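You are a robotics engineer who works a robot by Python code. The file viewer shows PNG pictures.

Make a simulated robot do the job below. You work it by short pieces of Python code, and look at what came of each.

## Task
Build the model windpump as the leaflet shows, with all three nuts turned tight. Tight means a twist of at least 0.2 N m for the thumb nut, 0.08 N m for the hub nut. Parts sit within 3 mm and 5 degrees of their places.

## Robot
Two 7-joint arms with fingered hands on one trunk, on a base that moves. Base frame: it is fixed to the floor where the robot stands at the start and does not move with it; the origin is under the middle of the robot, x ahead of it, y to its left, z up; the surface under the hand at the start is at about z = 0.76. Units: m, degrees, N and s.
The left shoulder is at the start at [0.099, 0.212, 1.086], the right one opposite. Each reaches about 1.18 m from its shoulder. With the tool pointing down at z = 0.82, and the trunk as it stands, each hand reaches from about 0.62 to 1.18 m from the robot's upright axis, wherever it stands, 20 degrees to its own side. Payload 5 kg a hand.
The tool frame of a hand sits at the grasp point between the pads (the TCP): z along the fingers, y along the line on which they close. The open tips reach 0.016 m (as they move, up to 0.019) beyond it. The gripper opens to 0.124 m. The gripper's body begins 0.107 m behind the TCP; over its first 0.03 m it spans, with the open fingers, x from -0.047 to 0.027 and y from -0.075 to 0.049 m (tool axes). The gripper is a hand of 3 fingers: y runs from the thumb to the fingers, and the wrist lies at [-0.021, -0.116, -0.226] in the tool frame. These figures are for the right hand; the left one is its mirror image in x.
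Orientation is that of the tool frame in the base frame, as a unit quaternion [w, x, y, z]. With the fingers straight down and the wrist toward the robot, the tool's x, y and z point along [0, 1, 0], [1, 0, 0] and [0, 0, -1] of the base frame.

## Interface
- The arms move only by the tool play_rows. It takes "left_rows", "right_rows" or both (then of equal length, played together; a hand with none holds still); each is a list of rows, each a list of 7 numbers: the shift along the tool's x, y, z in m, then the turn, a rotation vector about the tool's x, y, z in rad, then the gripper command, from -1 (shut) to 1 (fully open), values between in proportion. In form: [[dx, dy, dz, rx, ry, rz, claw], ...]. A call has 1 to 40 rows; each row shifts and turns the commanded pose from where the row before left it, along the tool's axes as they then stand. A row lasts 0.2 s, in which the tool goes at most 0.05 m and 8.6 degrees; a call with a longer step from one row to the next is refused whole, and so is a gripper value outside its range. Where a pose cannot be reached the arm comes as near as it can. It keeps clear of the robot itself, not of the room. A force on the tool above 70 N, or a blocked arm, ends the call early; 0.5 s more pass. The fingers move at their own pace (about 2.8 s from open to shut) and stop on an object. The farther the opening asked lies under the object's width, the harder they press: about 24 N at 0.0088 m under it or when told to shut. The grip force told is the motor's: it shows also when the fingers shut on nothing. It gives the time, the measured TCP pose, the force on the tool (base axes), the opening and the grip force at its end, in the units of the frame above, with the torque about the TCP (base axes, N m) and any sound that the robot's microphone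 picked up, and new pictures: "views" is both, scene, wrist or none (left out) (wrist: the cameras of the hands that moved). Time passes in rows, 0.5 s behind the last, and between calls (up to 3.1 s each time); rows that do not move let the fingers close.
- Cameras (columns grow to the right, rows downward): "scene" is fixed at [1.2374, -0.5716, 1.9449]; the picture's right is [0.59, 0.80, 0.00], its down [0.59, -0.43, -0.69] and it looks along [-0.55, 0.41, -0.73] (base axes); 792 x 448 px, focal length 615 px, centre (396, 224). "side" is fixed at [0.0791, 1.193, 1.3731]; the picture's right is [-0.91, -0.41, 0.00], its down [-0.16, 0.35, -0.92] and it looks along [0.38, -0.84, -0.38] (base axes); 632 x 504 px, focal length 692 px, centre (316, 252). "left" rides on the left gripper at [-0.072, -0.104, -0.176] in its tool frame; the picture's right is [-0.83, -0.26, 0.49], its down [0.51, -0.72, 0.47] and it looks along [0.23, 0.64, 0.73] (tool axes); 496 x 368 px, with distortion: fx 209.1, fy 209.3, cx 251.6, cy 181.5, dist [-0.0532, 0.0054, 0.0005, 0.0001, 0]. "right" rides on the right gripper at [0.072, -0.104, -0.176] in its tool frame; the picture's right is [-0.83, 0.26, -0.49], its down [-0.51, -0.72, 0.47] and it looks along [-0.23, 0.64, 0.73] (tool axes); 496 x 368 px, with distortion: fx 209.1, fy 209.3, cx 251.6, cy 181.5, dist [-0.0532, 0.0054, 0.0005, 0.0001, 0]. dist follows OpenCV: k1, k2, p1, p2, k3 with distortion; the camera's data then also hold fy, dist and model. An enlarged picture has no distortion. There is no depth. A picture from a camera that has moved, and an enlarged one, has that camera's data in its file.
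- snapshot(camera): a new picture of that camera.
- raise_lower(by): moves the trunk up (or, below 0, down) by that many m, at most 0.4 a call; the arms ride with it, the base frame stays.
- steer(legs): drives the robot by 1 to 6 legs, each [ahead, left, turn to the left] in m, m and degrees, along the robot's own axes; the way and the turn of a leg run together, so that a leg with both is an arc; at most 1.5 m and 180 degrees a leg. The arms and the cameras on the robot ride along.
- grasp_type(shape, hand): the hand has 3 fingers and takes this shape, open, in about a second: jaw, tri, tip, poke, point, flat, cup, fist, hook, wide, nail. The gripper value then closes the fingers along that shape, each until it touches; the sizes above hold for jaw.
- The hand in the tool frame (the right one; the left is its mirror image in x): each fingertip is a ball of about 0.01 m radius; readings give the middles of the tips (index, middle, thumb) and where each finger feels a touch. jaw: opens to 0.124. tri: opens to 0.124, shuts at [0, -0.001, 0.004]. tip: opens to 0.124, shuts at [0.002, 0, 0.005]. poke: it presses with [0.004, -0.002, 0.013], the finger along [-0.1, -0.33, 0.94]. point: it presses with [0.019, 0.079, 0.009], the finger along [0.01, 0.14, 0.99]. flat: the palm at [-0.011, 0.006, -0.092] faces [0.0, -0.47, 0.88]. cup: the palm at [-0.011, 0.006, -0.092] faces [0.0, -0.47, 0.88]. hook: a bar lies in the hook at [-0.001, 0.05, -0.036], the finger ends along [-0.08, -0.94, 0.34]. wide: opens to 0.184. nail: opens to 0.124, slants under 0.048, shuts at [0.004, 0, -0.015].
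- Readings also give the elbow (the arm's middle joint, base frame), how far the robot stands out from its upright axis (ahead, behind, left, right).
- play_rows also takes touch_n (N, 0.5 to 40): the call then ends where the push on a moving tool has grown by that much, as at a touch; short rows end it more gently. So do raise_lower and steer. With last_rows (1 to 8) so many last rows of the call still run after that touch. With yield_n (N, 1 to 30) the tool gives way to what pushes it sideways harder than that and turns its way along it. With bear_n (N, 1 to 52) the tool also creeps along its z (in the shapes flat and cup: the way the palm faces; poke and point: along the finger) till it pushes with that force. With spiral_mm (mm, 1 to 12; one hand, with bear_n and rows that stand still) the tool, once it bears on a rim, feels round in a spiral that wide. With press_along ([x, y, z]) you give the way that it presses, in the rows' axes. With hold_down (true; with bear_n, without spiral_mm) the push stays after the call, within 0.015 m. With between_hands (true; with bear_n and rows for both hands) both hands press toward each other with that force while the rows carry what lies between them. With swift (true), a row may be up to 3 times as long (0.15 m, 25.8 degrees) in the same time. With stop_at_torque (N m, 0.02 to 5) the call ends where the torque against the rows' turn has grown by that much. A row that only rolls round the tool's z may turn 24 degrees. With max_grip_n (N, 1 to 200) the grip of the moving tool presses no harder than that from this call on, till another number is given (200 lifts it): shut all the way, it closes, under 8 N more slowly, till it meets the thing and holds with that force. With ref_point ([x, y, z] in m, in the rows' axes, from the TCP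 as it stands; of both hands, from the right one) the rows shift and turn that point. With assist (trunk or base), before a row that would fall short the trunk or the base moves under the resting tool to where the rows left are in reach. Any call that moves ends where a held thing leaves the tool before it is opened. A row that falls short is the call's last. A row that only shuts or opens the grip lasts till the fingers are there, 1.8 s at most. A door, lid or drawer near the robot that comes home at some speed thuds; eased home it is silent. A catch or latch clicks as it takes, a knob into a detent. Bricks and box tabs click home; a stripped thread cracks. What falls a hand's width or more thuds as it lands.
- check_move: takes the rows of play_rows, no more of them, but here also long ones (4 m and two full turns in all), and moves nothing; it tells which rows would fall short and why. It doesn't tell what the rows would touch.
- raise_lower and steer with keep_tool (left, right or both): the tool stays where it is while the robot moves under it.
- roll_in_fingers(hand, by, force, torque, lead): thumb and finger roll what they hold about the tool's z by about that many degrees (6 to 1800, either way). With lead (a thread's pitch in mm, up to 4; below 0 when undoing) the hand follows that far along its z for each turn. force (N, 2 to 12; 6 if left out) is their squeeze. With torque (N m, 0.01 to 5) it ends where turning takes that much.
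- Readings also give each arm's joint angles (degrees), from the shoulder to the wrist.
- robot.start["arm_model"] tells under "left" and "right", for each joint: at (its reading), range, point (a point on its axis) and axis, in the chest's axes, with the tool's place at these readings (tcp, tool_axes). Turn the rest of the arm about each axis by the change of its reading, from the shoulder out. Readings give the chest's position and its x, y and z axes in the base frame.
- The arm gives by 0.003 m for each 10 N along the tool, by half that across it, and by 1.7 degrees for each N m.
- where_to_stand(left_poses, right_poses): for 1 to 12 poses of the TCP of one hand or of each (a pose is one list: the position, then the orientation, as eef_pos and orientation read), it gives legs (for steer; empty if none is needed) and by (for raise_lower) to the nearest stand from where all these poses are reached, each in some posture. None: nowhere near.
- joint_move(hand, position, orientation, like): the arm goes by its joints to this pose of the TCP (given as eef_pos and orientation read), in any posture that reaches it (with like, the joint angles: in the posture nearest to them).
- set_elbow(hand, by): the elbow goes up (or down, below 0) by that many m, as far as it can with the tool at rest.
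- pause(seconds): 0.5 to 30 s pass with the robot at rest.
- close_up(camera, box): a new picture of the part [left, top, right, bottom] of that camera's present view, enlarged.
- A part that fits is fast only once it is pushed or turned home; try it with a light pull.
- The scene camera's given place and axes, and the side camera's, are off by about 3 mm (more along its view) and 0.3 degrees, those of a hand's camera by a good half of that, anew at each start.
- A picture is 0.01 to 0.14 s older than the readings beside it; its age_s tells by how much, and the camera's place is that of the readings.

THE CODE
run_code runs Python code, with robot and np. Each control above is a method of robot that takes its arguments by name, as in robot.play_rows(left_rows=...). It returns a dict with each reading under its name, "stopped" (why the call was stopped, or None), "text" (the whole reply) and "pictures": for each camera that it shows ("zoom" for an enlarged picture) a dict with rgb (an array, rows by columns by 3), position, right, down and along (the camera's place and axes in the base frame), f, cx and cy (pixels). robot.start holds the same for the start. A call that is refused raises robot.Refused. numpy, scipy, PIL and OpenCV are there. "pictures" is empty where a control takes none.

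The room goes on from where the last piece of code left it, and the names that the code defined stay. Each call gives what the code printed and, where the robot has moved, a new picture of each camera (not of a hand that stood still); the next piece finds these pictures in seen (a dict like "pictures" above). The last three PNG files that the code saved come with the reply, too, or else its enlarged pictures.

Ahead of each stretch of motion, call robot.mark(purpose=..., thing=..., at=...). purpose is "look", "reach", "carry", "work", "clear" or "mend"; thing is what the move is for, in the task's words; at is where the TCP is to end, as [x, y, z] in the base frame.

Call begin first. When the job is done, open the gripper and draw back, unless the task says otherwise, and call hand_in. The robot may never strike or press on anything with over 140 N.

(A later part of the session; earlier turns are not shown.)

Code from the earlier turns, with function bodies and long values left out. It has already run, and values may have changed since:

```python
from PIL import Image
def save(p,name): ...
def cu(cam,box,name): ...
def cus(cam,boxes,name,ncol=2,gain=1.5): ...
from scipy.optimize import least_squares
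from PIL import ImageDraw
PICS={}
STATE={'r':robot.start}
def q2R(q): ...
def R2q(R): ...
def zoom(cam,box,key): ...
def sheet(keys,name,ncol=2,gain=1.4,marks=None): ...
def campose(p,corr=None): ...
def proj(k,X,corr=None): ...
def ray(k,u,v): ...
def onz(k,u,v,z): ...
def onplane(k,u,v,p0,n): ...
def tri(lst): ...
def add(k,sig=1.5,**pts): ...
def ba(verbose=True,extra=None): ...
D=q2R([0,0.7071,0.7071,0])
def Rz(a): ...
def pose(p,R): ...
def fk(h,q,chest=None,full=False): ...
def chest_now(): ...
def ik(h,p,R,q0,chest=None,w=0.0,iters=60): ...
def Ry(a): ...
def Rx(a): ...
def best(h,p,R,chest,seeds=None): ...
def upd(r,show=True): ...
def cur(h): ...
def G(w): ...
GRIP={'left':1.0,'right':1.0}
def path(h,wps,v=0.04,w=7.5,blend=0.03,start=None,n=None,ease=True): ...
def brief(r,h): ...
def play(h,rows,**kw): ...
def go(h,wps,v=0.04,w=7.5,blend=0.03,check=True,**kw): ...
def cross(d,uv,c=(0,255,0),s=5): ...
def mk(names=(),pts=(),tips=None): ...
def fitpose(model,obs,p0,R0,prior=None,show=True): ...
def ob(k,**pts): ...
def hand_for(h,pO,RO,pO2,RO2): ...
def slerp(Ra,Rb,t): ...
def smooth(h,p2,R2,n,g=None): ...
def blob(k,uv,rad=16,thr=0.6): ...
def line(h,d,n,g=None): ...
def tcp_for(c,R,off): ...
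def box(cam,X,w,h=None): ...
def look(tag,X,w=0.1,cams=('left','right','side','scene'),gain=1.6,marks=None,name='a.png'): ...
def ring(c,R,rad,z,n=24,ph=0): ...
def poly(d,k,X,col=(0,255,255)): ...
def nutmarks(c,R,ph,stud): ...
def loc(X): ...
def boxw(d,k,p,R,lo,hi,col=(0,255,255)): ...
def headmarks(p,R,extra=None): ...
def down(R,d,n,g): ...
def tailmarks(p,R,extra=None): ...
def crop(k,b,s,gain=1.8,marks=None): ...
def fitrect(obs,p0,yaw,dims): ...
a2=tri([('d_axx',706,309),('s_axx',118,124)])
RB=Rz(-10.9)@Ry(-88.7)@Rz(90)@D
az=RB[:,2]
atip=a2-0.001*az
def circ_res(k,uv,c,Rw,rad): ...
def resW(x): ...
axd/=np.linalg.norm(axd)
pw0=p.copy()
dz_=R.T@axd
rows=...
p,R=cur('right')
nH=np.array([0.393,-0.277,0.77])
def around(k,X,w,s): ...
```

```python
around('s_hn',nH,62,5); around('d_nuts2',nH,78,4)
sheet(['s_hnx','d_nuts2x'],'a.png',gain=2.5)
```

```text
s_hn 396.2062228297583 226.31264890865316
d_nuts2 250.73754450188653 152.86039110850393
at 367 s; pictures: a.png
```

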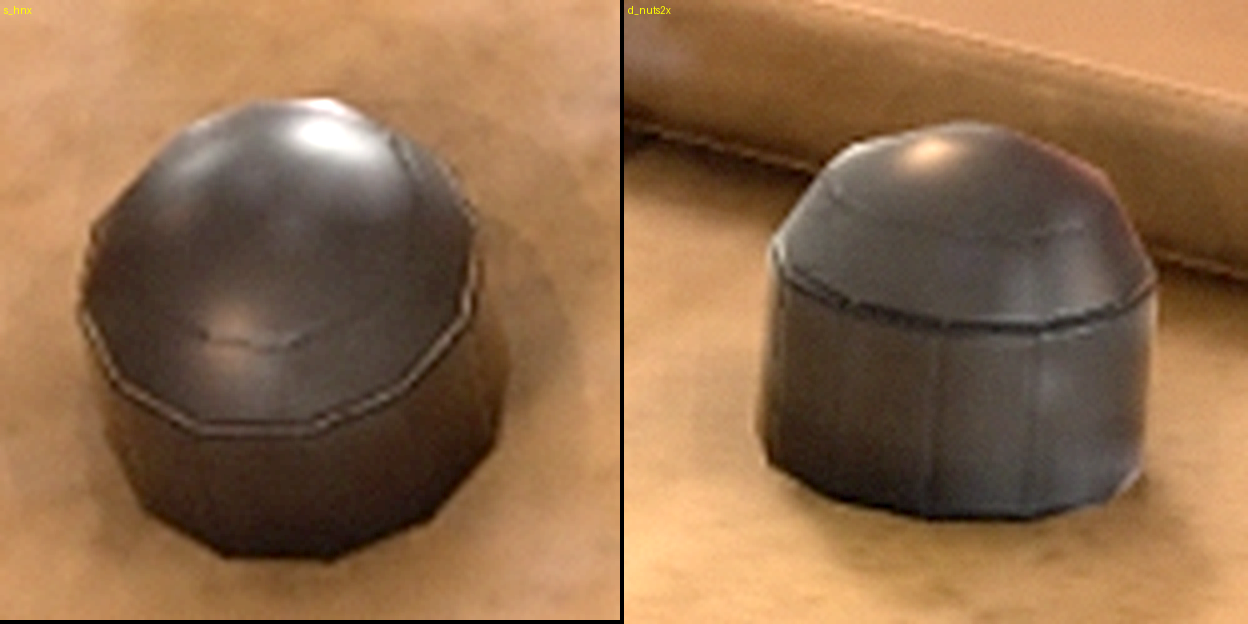

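```python
obsN={('s_hnx',1):[(84,312),(117,389),(201,433),(311,431),(408,389),(470,312)],('s_hnx',0):[(141,512),(224,556),(334,560),(432,517),(498,440)],
      ('d_nuts2x',1):[(226,308),(316,332),(415,334),(499,312)],('d_nuts2x',0):[(215,498),(306,517),(405,517),(490,500)]}
def resN(x):
    out=[]
    for (k,top),uv in obsN.items():
        th=np.radians(x[5]+30*np.arange(12))
        U=np.array([proj(k,np.array([x[0]+x[4]*np.cos(t),x[1]+x[4]*np.sin(t),x[2]+top*x[3]])) for t in th])
        for q in uv:
            dd_=U-np.array(q); out+=list(dd_[np.argmin((dd_**2).sum(1))])
    return np.array(out)
for ph_ in (0,10,20):
    s=least_squares(resN,[0.3925,-0.277,0.76,0.012,0.0115,ph_],x_scale=[1e-3]*5+[5]); print(np.round(s.x,4),np.sqrt(2*s.cost/len(s.fun)))
    if ph_==0 or s.cost<bestN.cost: bestN=s
xN=bestN.x
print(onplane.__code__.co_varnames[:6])
for z in (0.778,0.780,0.782): print(z,proj('d_nuts2x',np.array([xN[0],xN[1],z])))
```

```text
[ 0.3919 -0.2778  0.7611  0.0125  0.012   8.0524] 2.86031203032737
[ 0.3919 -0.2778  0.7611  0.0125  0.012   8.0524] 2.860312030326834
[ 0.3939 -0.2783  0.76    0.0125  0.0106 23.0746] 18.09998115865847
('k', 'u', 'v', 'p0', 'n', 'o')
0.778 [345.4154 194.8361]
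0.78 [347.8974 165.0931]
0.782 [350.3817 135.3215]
at 367 s; pictures: none, as the robot has not moved
```

```python
cN=np.array([xN[0],xN[1],0.760])
look('hn2',cN,0.2,cams=('scene',))
im=Image.fromarray(PICS['s_hn2']['rgb']).convert('RGB'); im=Image.fromarray(np.clip(np.array(im)*1.6,0,255).astype('uint8')); dr=ImageDraw.Draw(im)
ey=np.array([np.cos(np.radians(83)),np.sin(np.radians(83)),0])
for sgn in (-1,1):
    for th in np.linspace(0,2*np.pi,40):
        u,v=proj('s_hn2',cN+[0,0,0.012]+sgn*0.028*ey+0.011*np.array([np.cos(th),np.sin(th),0])); dr.ellipse([u-1,v-1,u+1,v+1],fill='lime')
im.save('a.png')
```

```text
at 367 s; pictures: a.png
```

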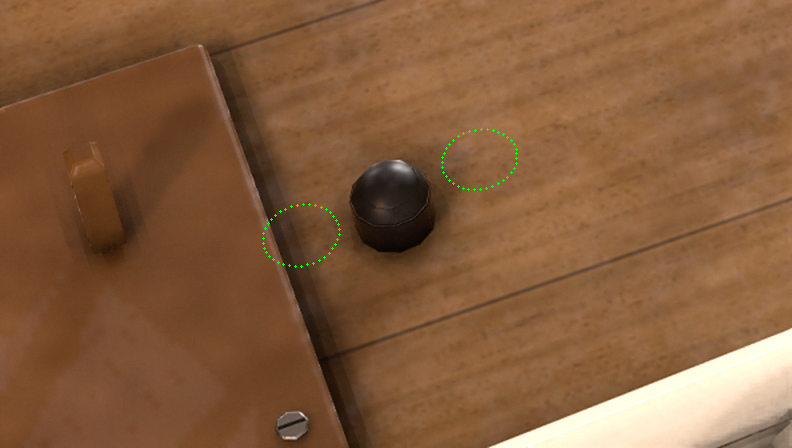

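```python
p,R=cur('right'); dz_=R.T@axd
robot.mark(purpose='clear',thing='wheel',at=[float(x) for x in p-0.04*axd])
g1=G(0.024); g2=G(0.033)
rows=[[0,0,0,0,0,0,g1]]+[list(-s_*dz_)+[0,0,0,g1] for s_ in (0.002,0.005,0.009)]+[list(-0.014*dz_)+[0,0,0,g2]]
r=play('right',rows)
GRIP['right']=g2
RNn=Rz(53)@D
offH=np.array([0.002,-0.0005,0])
pN=cN-RNn@offH; pN[2]=0.802
robot.mark(purpose='reach',thing='hub nut',at=[float(pN[0]),float(pN[1]),0.7765])
p,R=cur('right')
wps=[(p-0.045*axd,R,g2),(np.array([0.39,-0.14,0.97]),slerp(R,RNn,0.55),g2),(pN+[0,0,0.05],RNn,g2),(pN,RNn,g2)]
r=go('right',wps,v=0.035,w=7.5,blend=0.04)
look('n1',cN+[0,0,0.018],0.09,cams=('right','scene'))
look('ax2',atip+0.01*az,0.1,cams=('side','scene'))
sheet(['r_n1','s_n1','d_ax2','s_ax2'],'a.png',gain=1.6)
```

```text
t 369.6 stopped: None | right [0.4748 0.025  1.0673] z-axis [ 0.9865 -0.1635  0.0042] y-axis [0.1635 0.9865 0.0003] 
 F [-0.5, 0.7, 0.1] T [0.0, 0.01, 0.02] open 0.0319 grip 0.1 q [39.2, 14.1, -33.1, 124.2, -3.5, -41.3, -66.9] elbow [-0.0275, -0.3088, 0.8408] 
 tips [[0.0015, 0.0266, 0.0049], [-0.0114, -0.0053, -0.0606], [0.0001, -0.0269, 0.0026]]
  > right joints allow a turn about the tool's z of: [300.0, -180.0]
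t 373.6 stopped: None | right [ 0.395  -0.2778  0.8007] z-axis [ 0.0044  0.0006 -1.    ] y-axis [0.6045 0.7966 0.0032] 
 F [-0.1, 1.3, -0.2] T [0.0, -0.01, 0.01] open 0.0335 grip 0.0 q [34.4, 20.7, 4.1, 105.5, 49.8, -91.4, -43.8] elbow [-0.0658, -0.3831, 0.8532] 
 tips [[0.0015, 0.0266, 0.0049], [-0.0128, -0.0035, -0.0574], [0.0001, -0.0269, 0.0026]]
  > right joints allow a turn about the tool's z of: [180.0, -170.0]
at 374 s; pictures: scene, right, side, a.png
```

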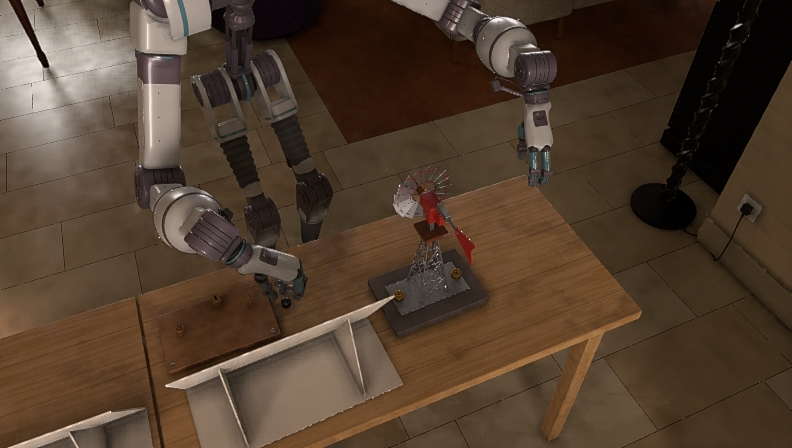

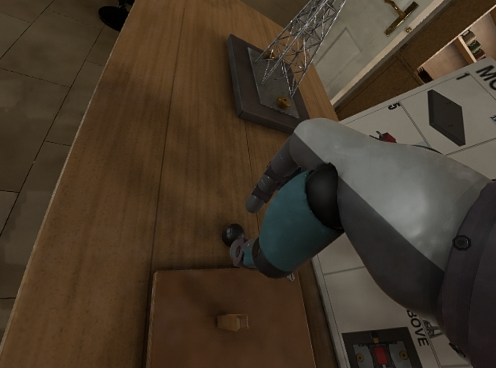

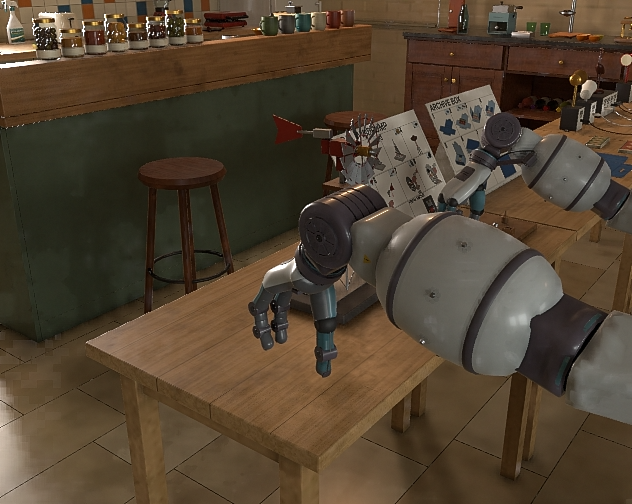

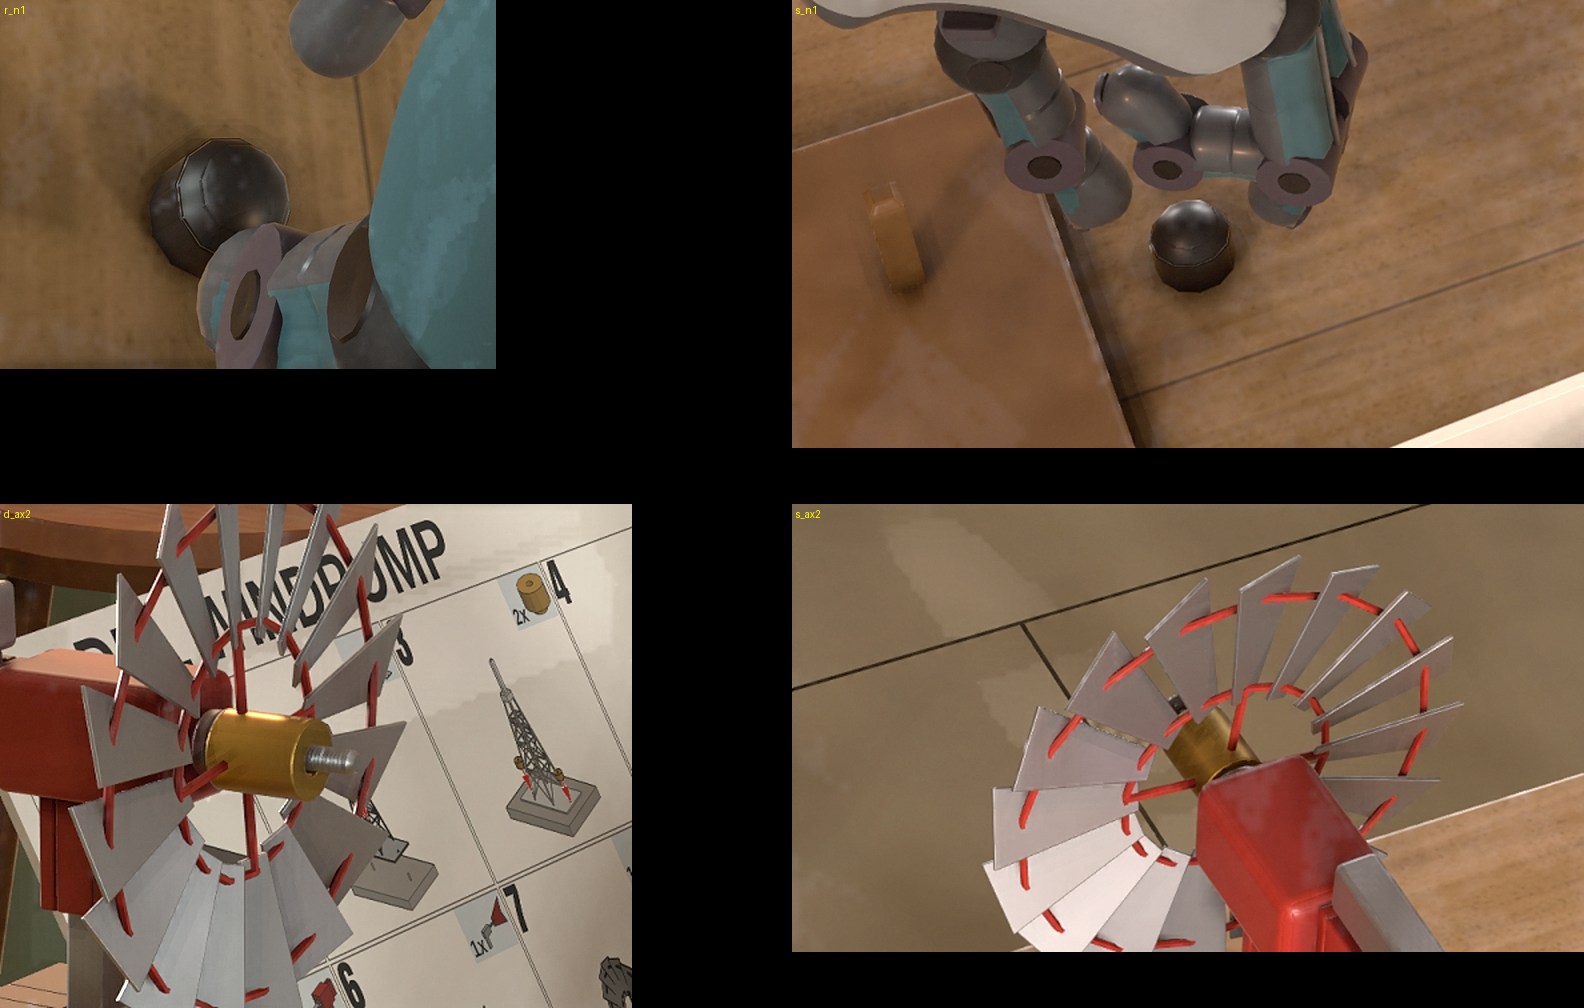

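```python
p,R=cur('right')
print(onz('r_n1',235,197,0.7730),tri([('r_n1',235,197),('s_n1',)+tuple(proj('s_n1',np.array([xN[0],xN[1],0.7736])))]))
tips=np.array(STATE['r']['right_fingertips'])
ims=[]
for k in ('r_n1','s_n1'):
    im=Image.fromarray(np.clip(PICS[k]['rgb']*1.8,0,255).astype('uint8')); dr=ImageDraw.Draw(im)
    o_,Rc=campose(PICS[k])
    for t in tips:
        X=p+R@t; u,v=proj(k,X); rr=PICS[k]['f']*0.010/((X-o_)@Rc[:,2]); dr.ellipse([u-rr,v-rr,u+rr,v+rr],outline='lime')
    th=np.radians(xN[5]+30*np.arange(13))
    for z in (0.7611,0.7736):
        dr.line([tuple(proj(k,np.array([xN[0]+0.012*np.cos(t),xN[1]+0.012*np.sin(t),z]))) for t in th],fill='cyan')
    ims.append(im)
S=Image.new('RGB',(496+792,448)); S.paste(ims[0],(0,0)); S.paste(ims[1],(496,0)); S=S.resize((int(1288*1.4),int(448*1.4))); S.save('a.png')
print(R.T@(cN-p))
```

```text
[ 0.3908 -0.2791  0.773 ] [ 0.3912 -0.2783  0.7725]
[ 0.0026 -0.002   0.0407]
at 374 s; pictures: a.png
```

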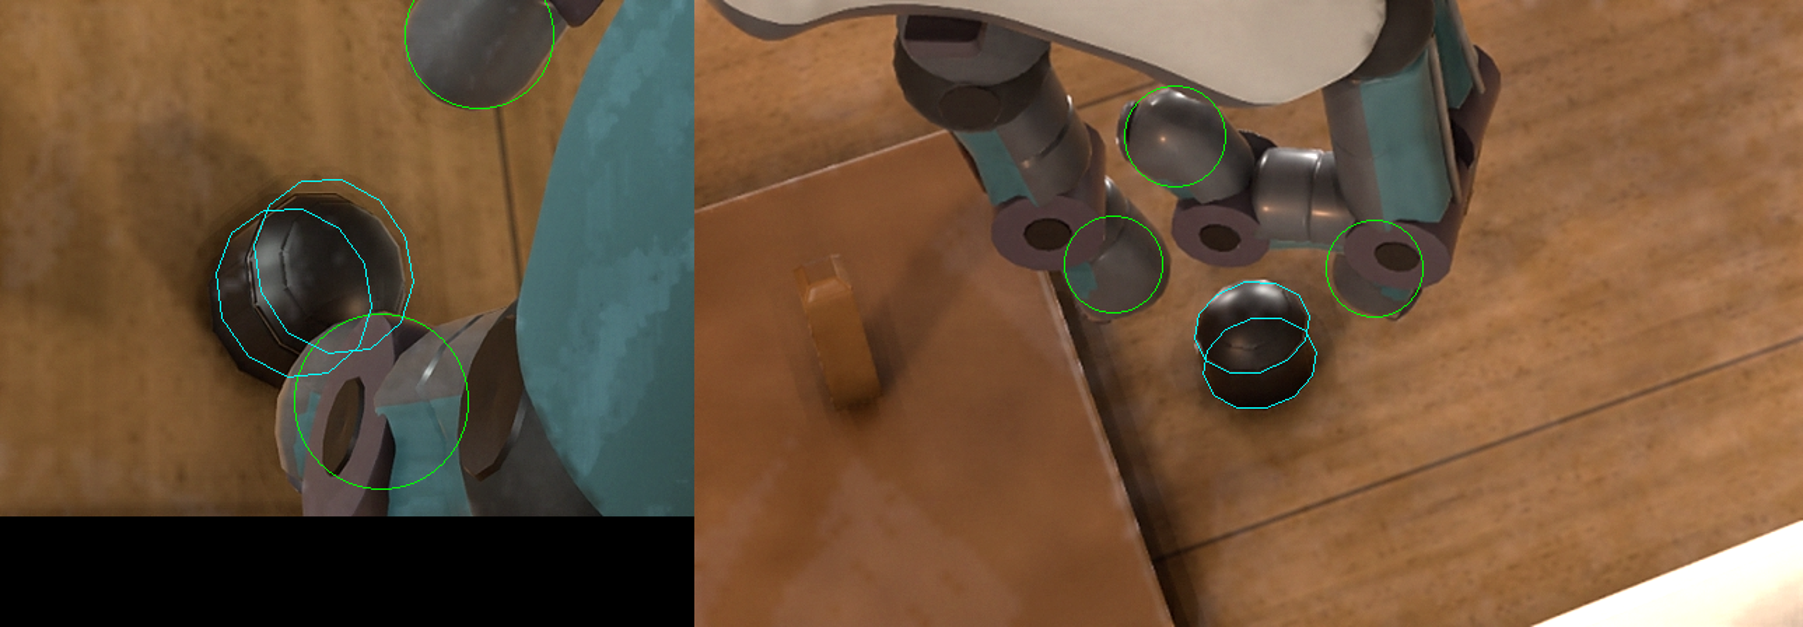

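```python
g2=GRIP['right']
rows=[[0.0008,-0.0012,0.003,0,0,0,g2],[0.0007,-0.0011,0.004,0,0,0,g2]]+[[0,0,0.004,0,0,0,g2]]*3+[[0,0,0.002,0,0,0,g2]]*2+[[0,0,0.0008,0,0,0,g2]]*7
r=play('right',rows,touch_n=2.5)
look('n2',cN+[0,0,0.012],0.09,cams=('right','scene'))
```

```text
t 376.5 stopped: stopped in row 12 (right hand): the force on the tool changed by as much as was asked; the commanded pose now lies on the row's line, as far along as the tool got | right [ 0.3934 -0.2788  0.7763] z-axis [ 0.0082 -0.0007 -1.    ] y-axis [0.6045 0.7966 0.0044] 
 F [1.1, 1.7, 0.4] T [0.03, 0.01, -0.01] open 0.0325 grip 0.2 q [33.2, 20.2, 4.2, 104.0, 49.1, -89.4, -45.8] elbow [-0.077, -0.3771, 0.8476] 
 tips [[0.0015, 0.0266, 0.0049], [-0.0128, -0.0035, -0.0574], [0.0002, -0.0269, 0.0035]]
  > right_touch: [-, -, [-0.0056, -0.0362, 0.0054]]
  > right joints allow a turn about the tool's z of: [180.0, -170.0]
  > stopped in row 12 (right hand): the force on the tool changed by as much as was asked; the commanded pose now lies on the row's line, as far along as the tool got
at 377 s; pictures: scene, right, side, a.png
```

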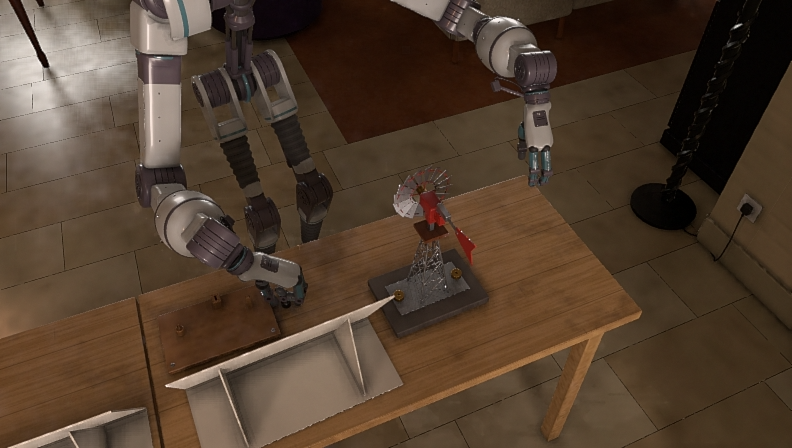

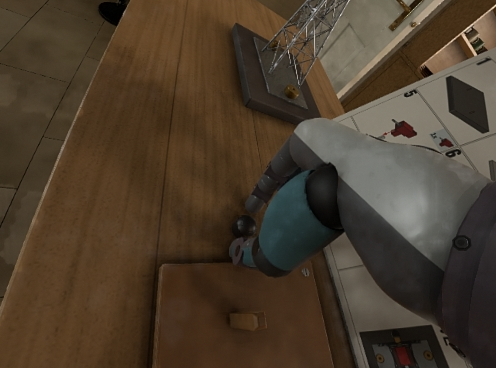

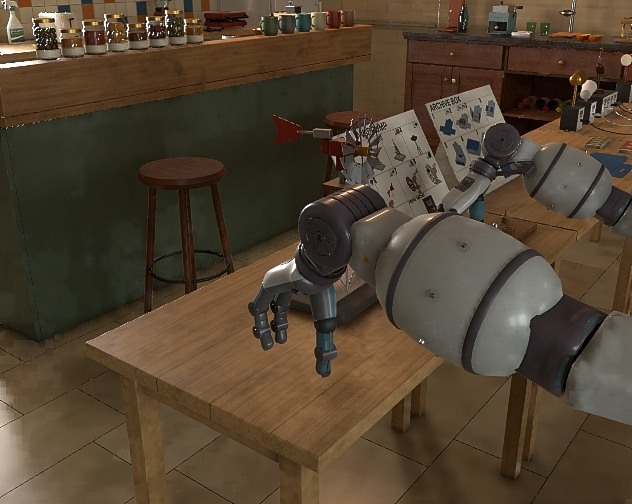

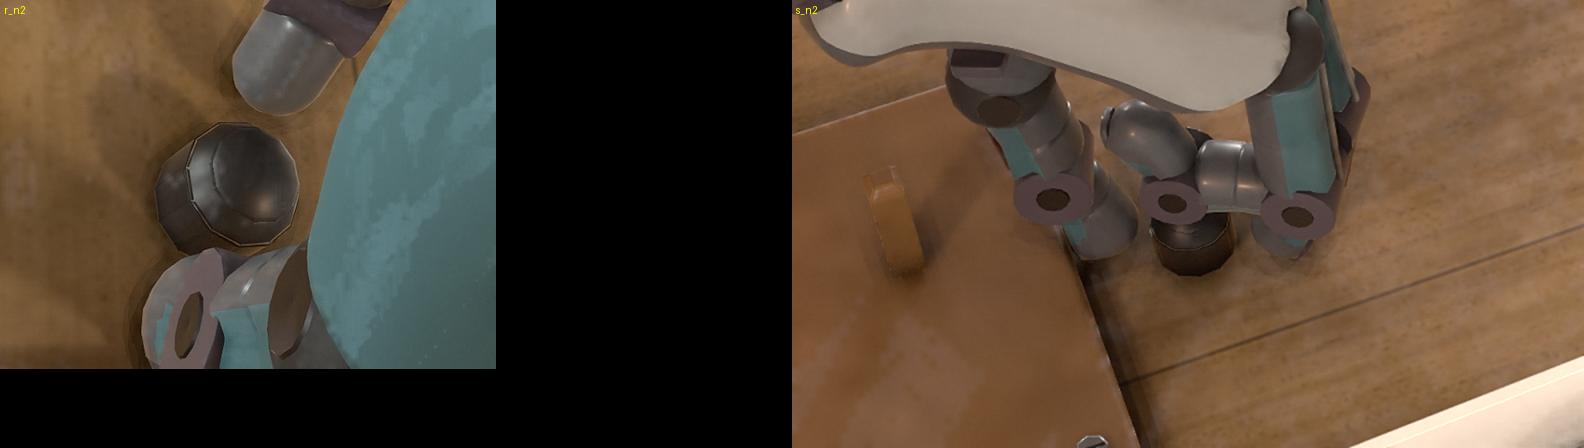

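```python
g3=G(0.028)
rows=[[0,0.0003,0,0,0,0,g3]]+[[0,0,0.0005,0,0,0,g3]]*4
r=play('right',rows,touch_n=2.5)
r=play('right',[[0,0,0,0,0,0,-1],[0,0,0,0,0,0,-1]],max_grip_n=12)
GRIP['right']=-1
look('n3',cN+[0,0,0.012],0.09,cams=('right','scene'))
```

```text
t 378.5 stopped: stopped in row 5 (right hand): the force on the tool changed by as much as was asked; the commanded pose now lies on the row's line, as far along as the tool got | right [ 0.3931 -0.279   0.776 ] z-axis [ 0.0063 -0.     -1.    ] y-axis [0.606  0.7954 0.0038] 
 F [-0.4, 0.3, 1.1] T [0.0, 0.01, 0.0] open 0.0241 grip 1.2 q [33.2, 20.2, 4.2, 104.0, 49.2, -89.3, -45.8] elbow [-0.0775, -0.3788, 0.848] 
 tips [[0.0013, 0.0209, 0.0048], [-0.0125, -0.0044, -0.0606], [0.0001, -0.0226, 0.0051]]
  > right_touch: [[0.0055, 0.0232, 0.015], -, [0.0051, -0.027, 0.017]]
  > right joints allow a turn about the tool's z of: [180.0, -170.0]
  > stopped in row 5 (right hand): the force on the tool changed by as much as was asked; the commanded pose now lies on the row's line, as far along as the tool got
t 379.6 stopped: None | right [ 0.3936 -0.2806  0.7773] z-axis [ 0.0063 -0.     -1.    ] y-axis [0.606  0.7954 0.0038] 
 F [-0.3, 0.4, 1.2] T [0.02, -0.01, -0.02] open 0.0223 grip 11.5 q [33.2, 20.2, 4.2, 104.0, 49.2, -89.3, -45.8] elbow [-0.0775, -0.3788, 0.848] 
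 tips [[0.0028, 0.0194, 0.005], [-0.0129, -0.004, -0.0694], [0.0009, -0.0186, 0.0027]]
  > right_touch: [[0.0025, 0.0128, 0.0041], -, [-0.0002, -0.0108, 0.0029]]
  > right joints allow a turn about the tool's z of: [180.0, -170.0]
at 380 s; pictures: scene, right, side, a.png
```

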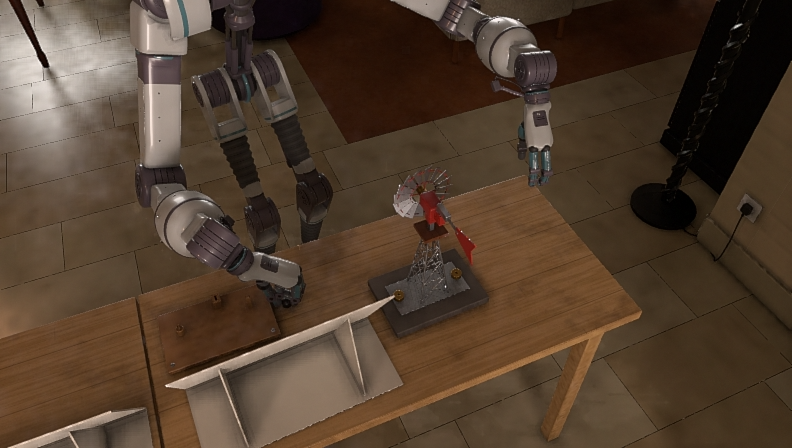

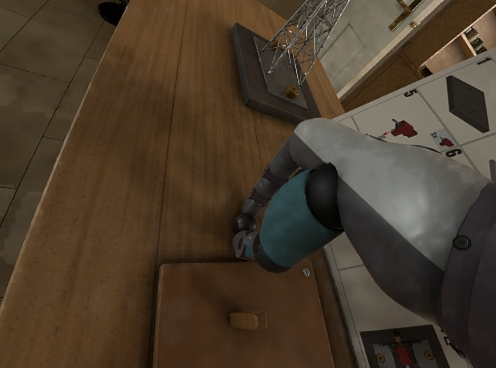

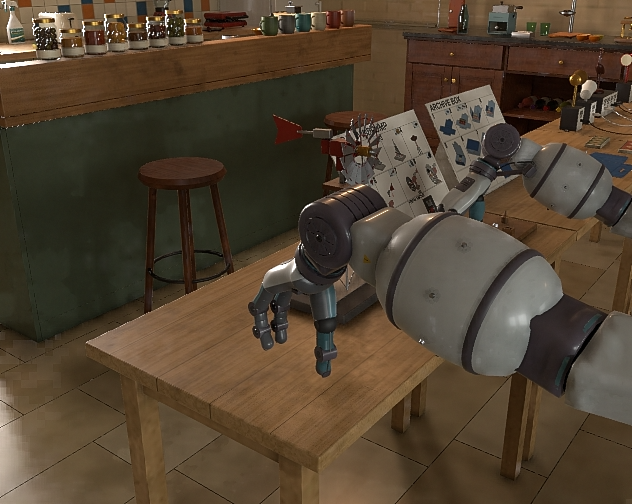

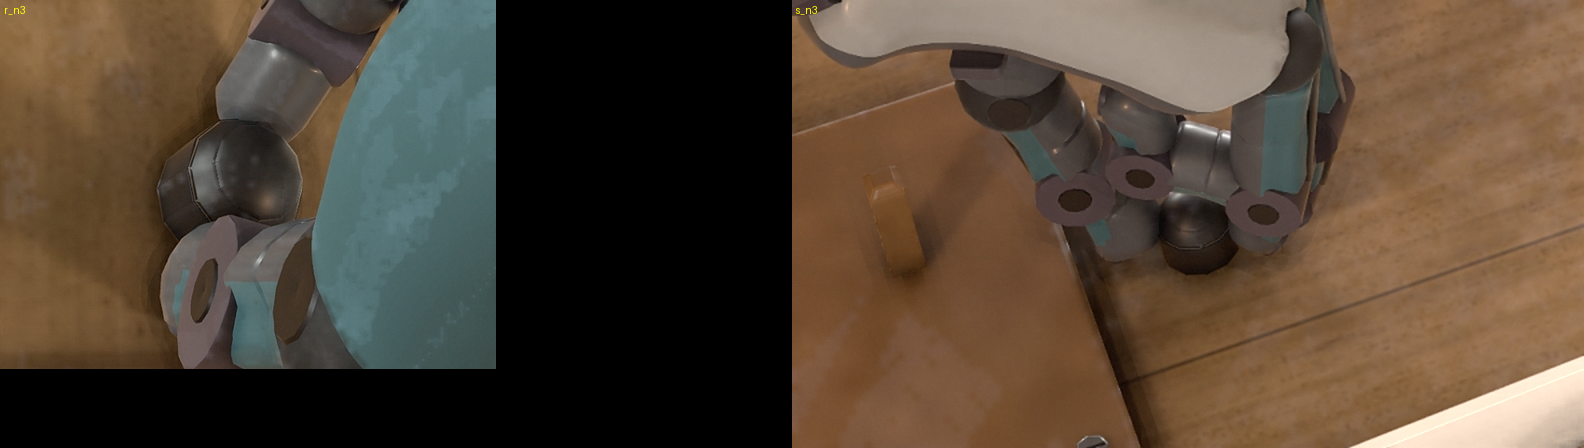

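```python
robot.mark(purpose='carry',thing='hub nut',at=[float(x) for x in atip-0.0165*az])
r=play('right',[[0,0,-s_,0,0,0,-1] for s_ in (0.002,0.004,0.006,0.008,0.006)])
p,R=cur('right')
look('n4',p+R@np.array([0,0,0.005]),0.09,cams=('right','scene'))
```

```text
t 381.1 stopped: None | right [ 0.3929 -0.28    0.8026] z-axis [ 0.0076 -0.0026 -1.    ] y-axis [0.6045 0.7966 0.0026] 
 F [-0.7, -0.6, -0.4] T [-0.02, -0.02, 0.01] open 0.0222 grip 11.8 q [34.3, 20.9, 4.2, 105.8, 49.8, -91.4, -43.8] elbow [-0.0684, -0.3839, 0.8538] 
 tips [[0.0028, 0.0194, 0.005], [-0.0136, -0.0029, -0.0697], [0.0009, -0.0186, 0.0027]]
  > right_touch: [[0.0016, 0.0117, 0.0028], -, [0.0006, -0.0113, 0.003]]
  > right joints allow a turn about the tool's z of: [180.0, -170.0]
at 381 s; pictures: scene, right, side, a.png
```

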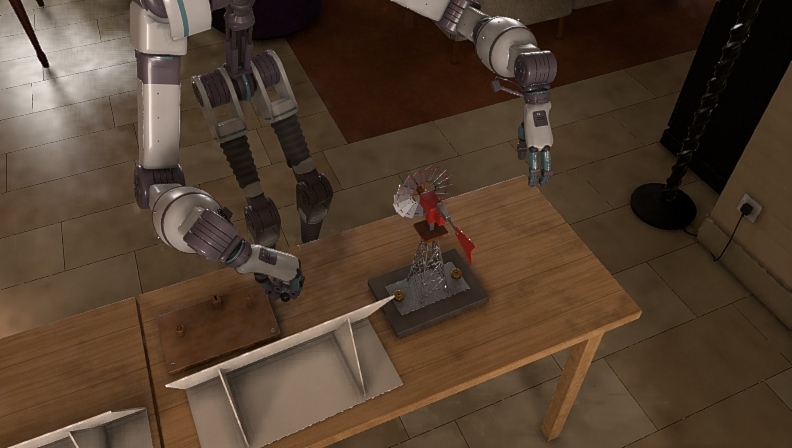

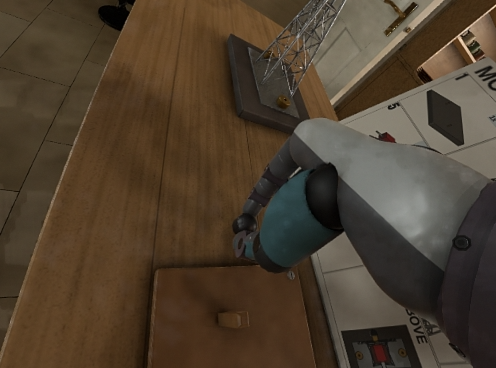

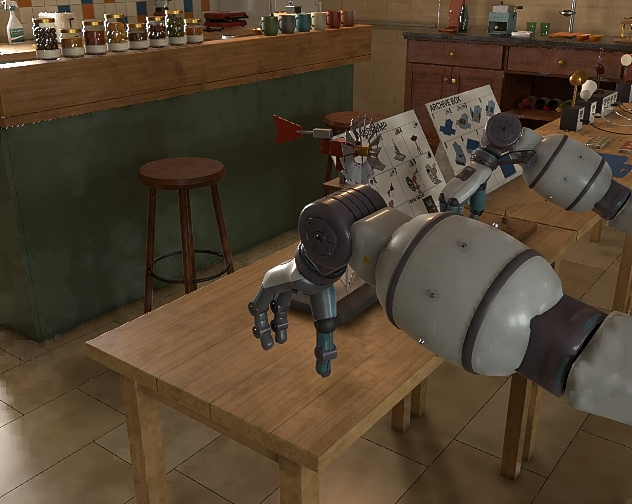

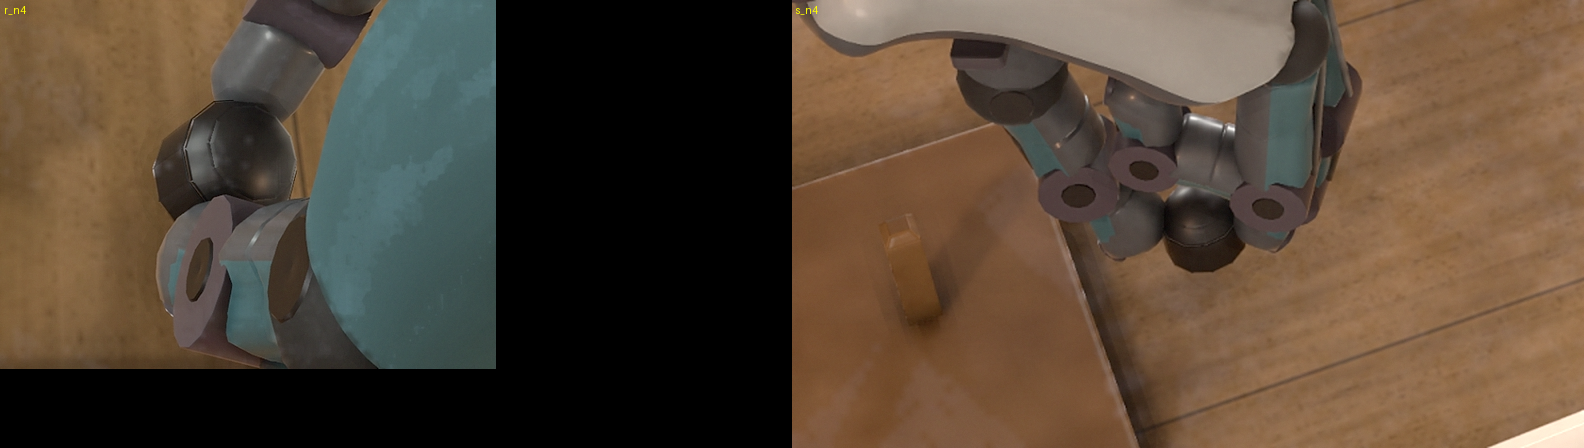

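```python
look('ax3',atip+0.005*az,0.1,cams=('side','scene'))
p,R=cur('right')
offNut=np.array([0.001,0.0003,0.016])
hoverN=atip-0.010*az-RB@offNut
wps=[(p+[0,0.005,0.05],R,-1),(np.array([0.385,-0.14,0.98]),slerp(R,RB,0.55),-1),(hoverN-0.045*az+[0,-0.01,0],RB,-1),(hoverN,RB,-1)]
r=go('right',wps,v=0.03,w=7.0,blend=0.04)
look('n5',atip-0.008*az,0.06,cams=('right','side','scene'))
sheet(['d_n5','s_n5','r_n5','d_ax3'],'a.png',gain=1.6)
```

```text
t 385.3 stopped: None | right [0.4692 0.0266 1.0624] z-axis [ 0.9818 -0.1871 -0.0316] y-axis [0.1873 0.9823 0.0041] 
 F [-0.1, 0.6, -0.1] T [-0.03, 0.01, 0.02] open 0.0215 grip 11.5 q [38.0, 11.7, -32.3, 125.1, -4.1, -44.2, -68.1] elbow [-0.0384, -0.2892, 0.836] 
 tips [[0.0016, 0.0193, 0.0053], [-0.0136, -0.0029, -0.0697], [0.0009, -0.0186, 0.0027]]
  > right_touch: [[0.0015, 0.0124, 0.0043], -, [-0.0009, -0.0108, 0.0041]]
  > right joints allow a turn about the tool's z of: [300.0, -100.0]
at 385 s; pictures: scene, right, side, a.png
```

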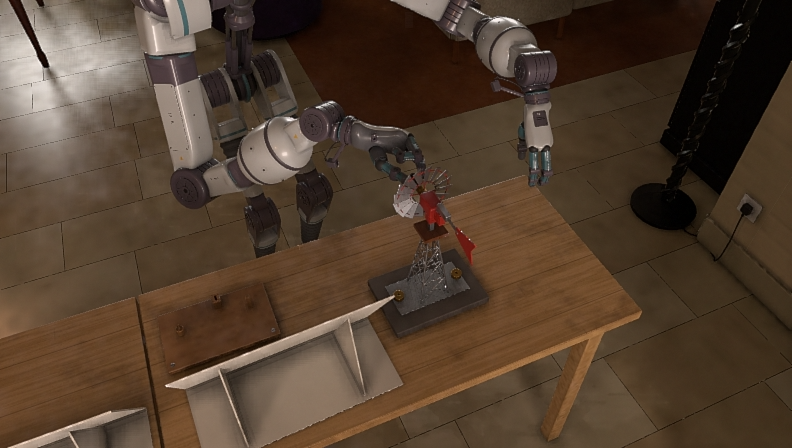

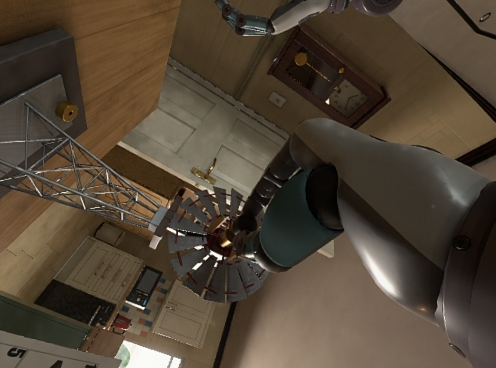

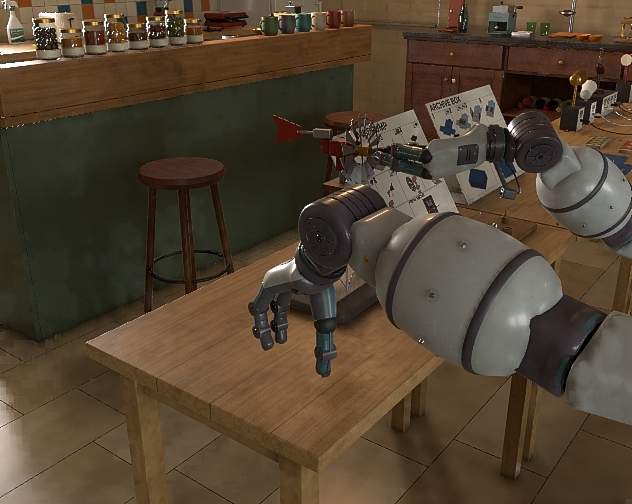

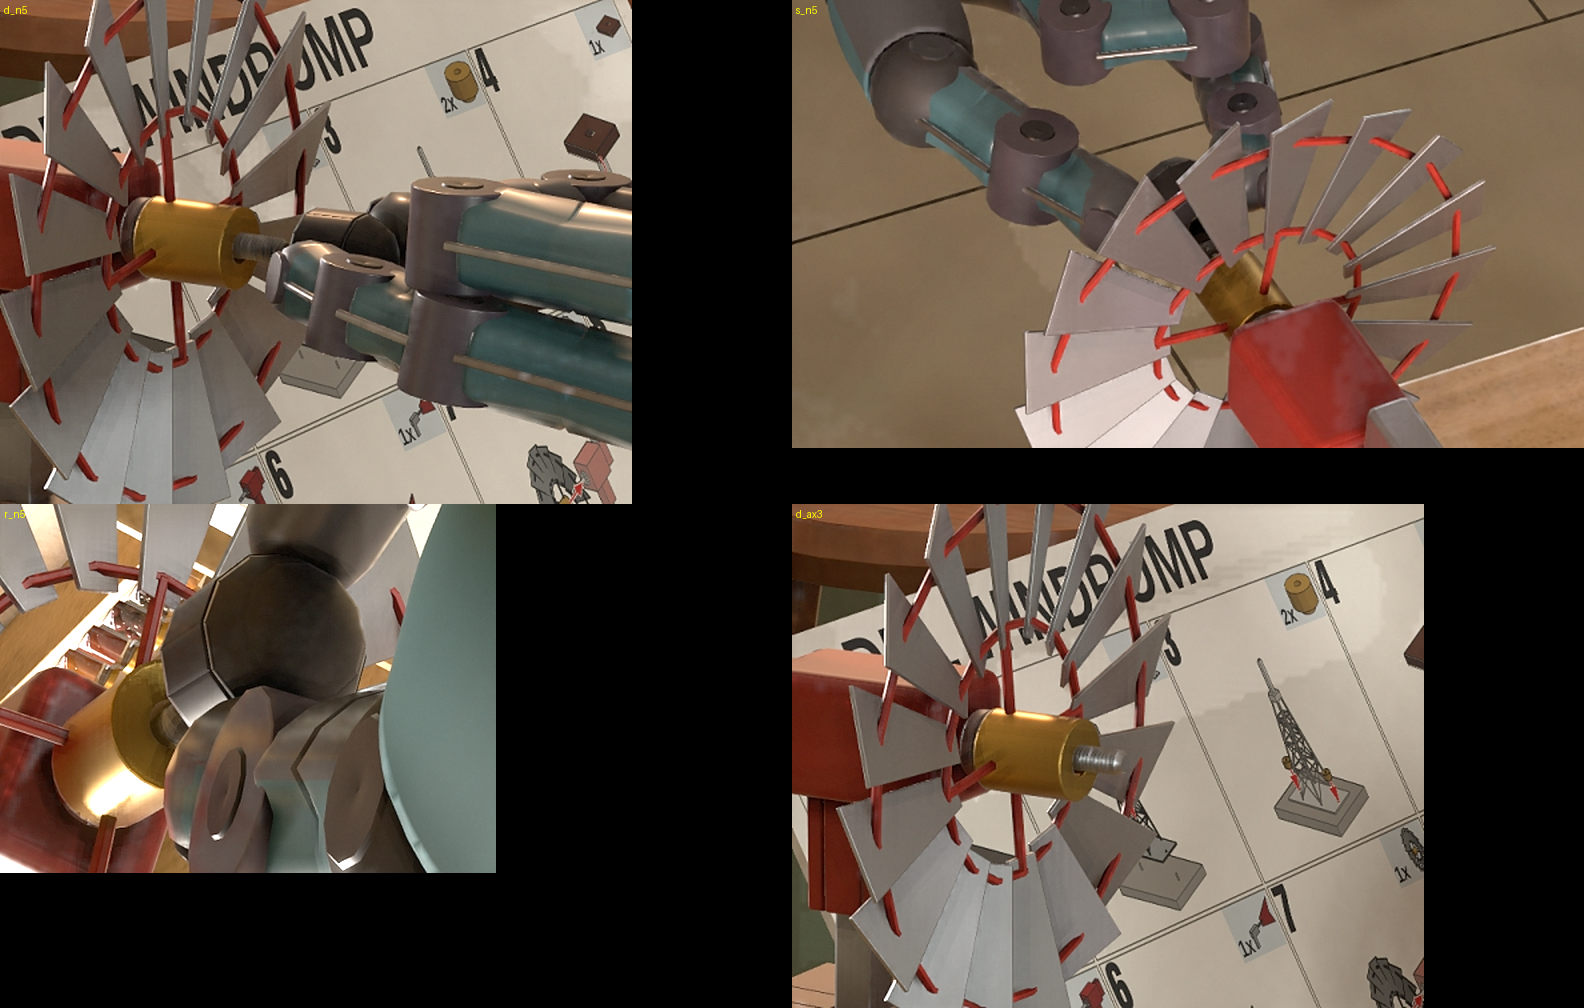

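```python
crop('d_n5',[200,170,440,330],4,gain=1.0); crop('s_n5',[320,130,500,320],4,gain=1.0); crop('r_n5',[40,20,400,340],2,gain=1.0); crop('d_ax3',[230,190,370,310],5,gain=1.0)
def ovl(k,curves,gain=2.2):
    im=Image.fromarray(np.clip(255*(PICS[k]['rgb']/255.*gain)**0.8,0,255).astype('uint8')); dr=ImageDraw.Draw(im)
    for Xs,col in curves:
        for X in Xs:
            u,v=proj(k,X); dr.ellipse([u-1,v-1,u+1,v+1],fill=col)
    return im
def circ(c,Rw,rad,n=48,ph=0): return [c+rad*(np.cos(t+ph)*Rw[:,0]+np.sin(t+ph)*Rw[:,1]) for t in np.linspace(0,2*np.pi,n,endpoint=False)]
def gon(c,Rw,rad,ph):
    V=circ(c,Rw,rad,12,np.radians(ph)); return [V[i]*(1-s_)+V[(i+1)%12]*s_ for i in range(12) for s_ in np.linspace(0,1,6,endpoint=False)]
p,R=cur('right'); nb=p+R@offNut
cv=[(circ(a2,RB,0.003,24),'cyan'),(circ(a2+0.009*az,RB,0.003,24),'cyan'),(gon(nb,R,0.012,15),'lime'),(gon(nb-0.0125*R[:,2],R,0.012,15),'lime'),(circ(nb,R,0.0035,24),'yellow')]
ims=[ovl(k,cv) for k in ('d_n5x','s_n5x','r_n5x')]+[ovl('d_ax3x',cv[:2],1.4)]
S=Image.new('RGB',(1700,1400)); S.paste(ims[0],(0,0)); S.paste(ims[1],(970,0)); S.paste(ims[2],(0,760)); S.paste(ims[3],(970,770)); S.save('a.png')
```

```text
at 385 s; pictures: a.png
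```

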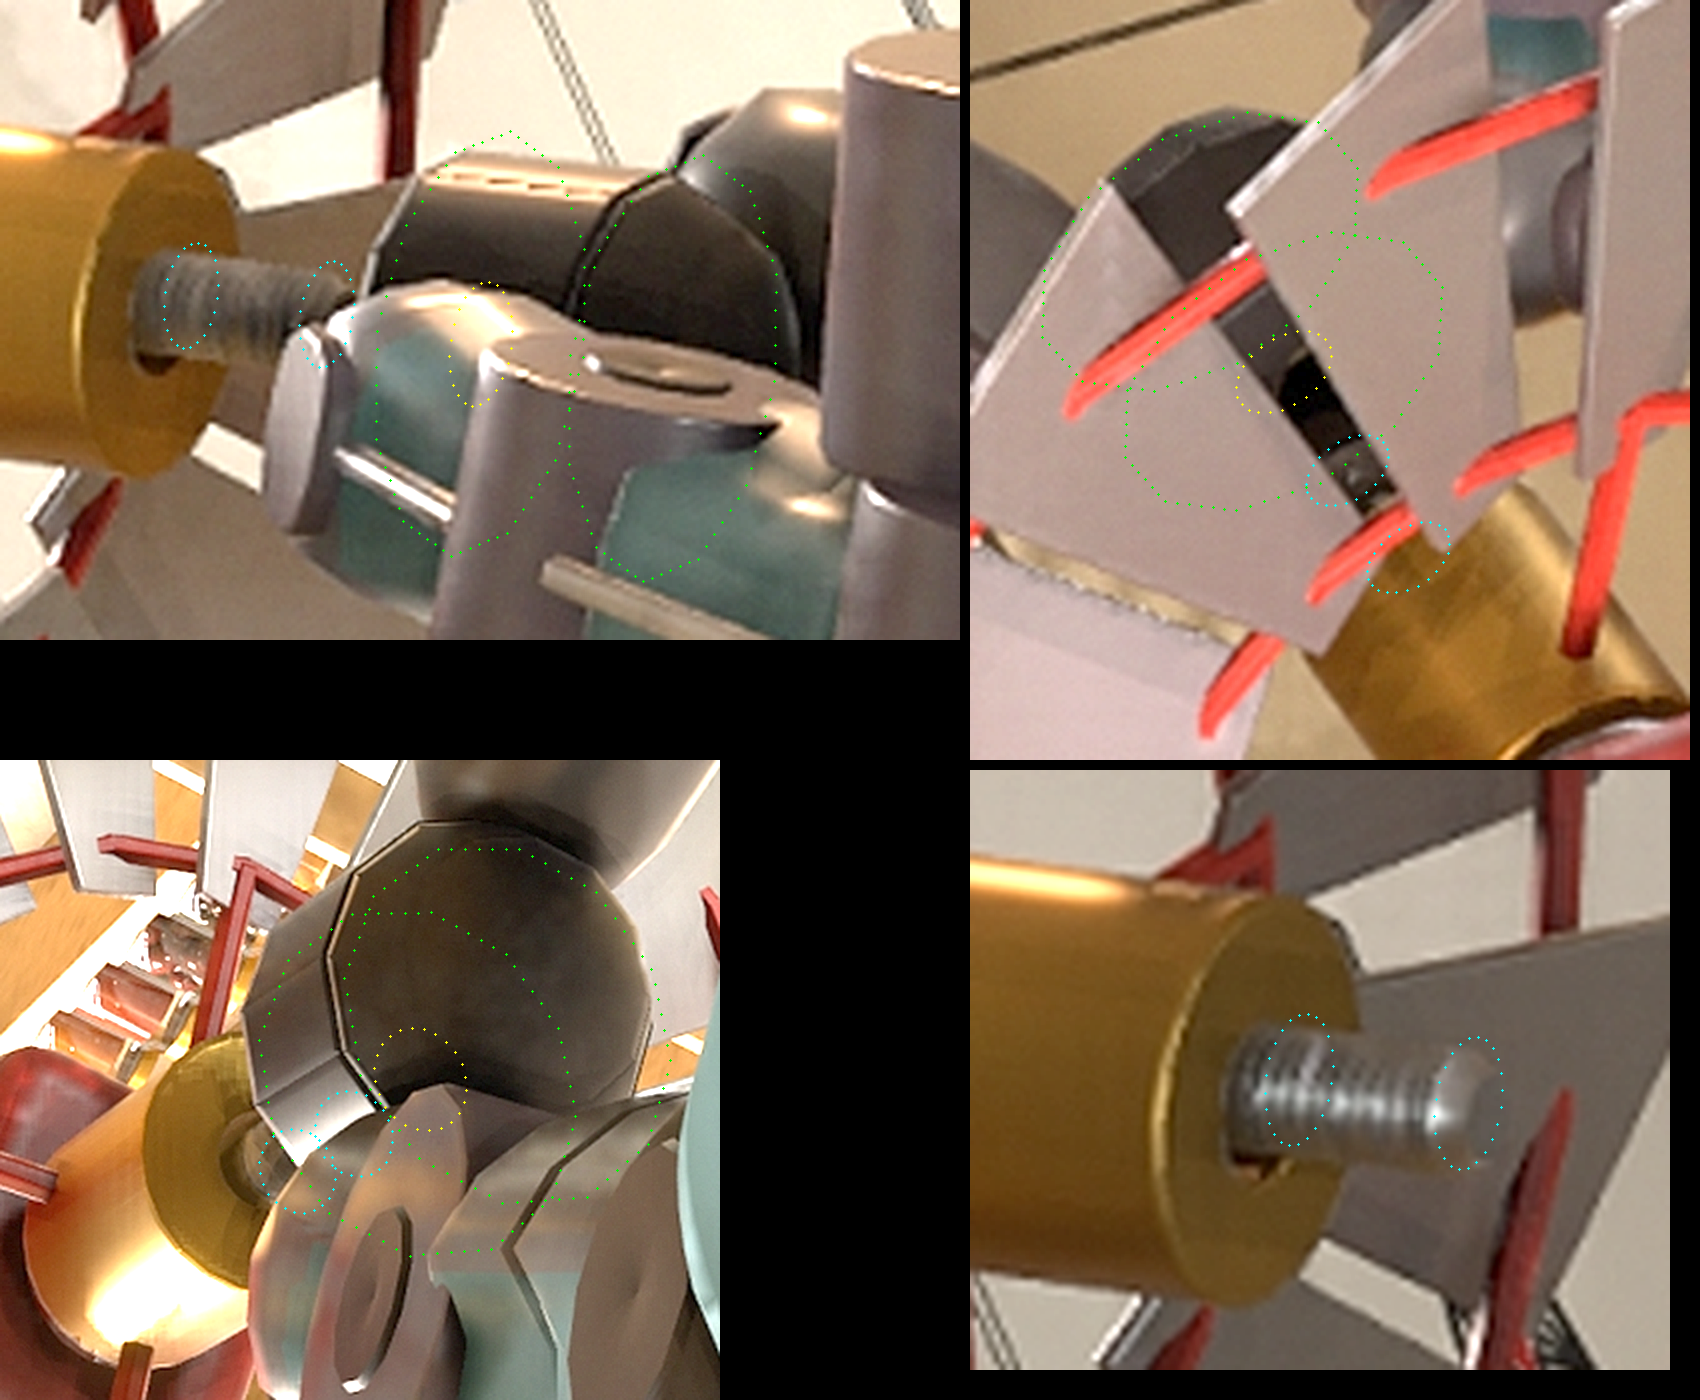

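```python
crop('d_n5',[280,195,410,265],8,gain=1.0); PICS['dA']=PICS['d_n5x']
crop('s_n5',[340,150,440,270],8,gain=1.0); PICS['sA']=PICS['s_n5x']
crop('d_n5',[200,170,440,330],4,gain=1.0); crop('s_n5',[320,130,500,320],4,gain=1.0)
S=Image.new('RGB',(1850,960)); S.paste(ovl('dA',[],2.6),(0,0)); S.paste(ovl('sA',[],3.5),(1050,0)); S.save('a.png')
```

```text
at 385 s; pictures: a.png
```

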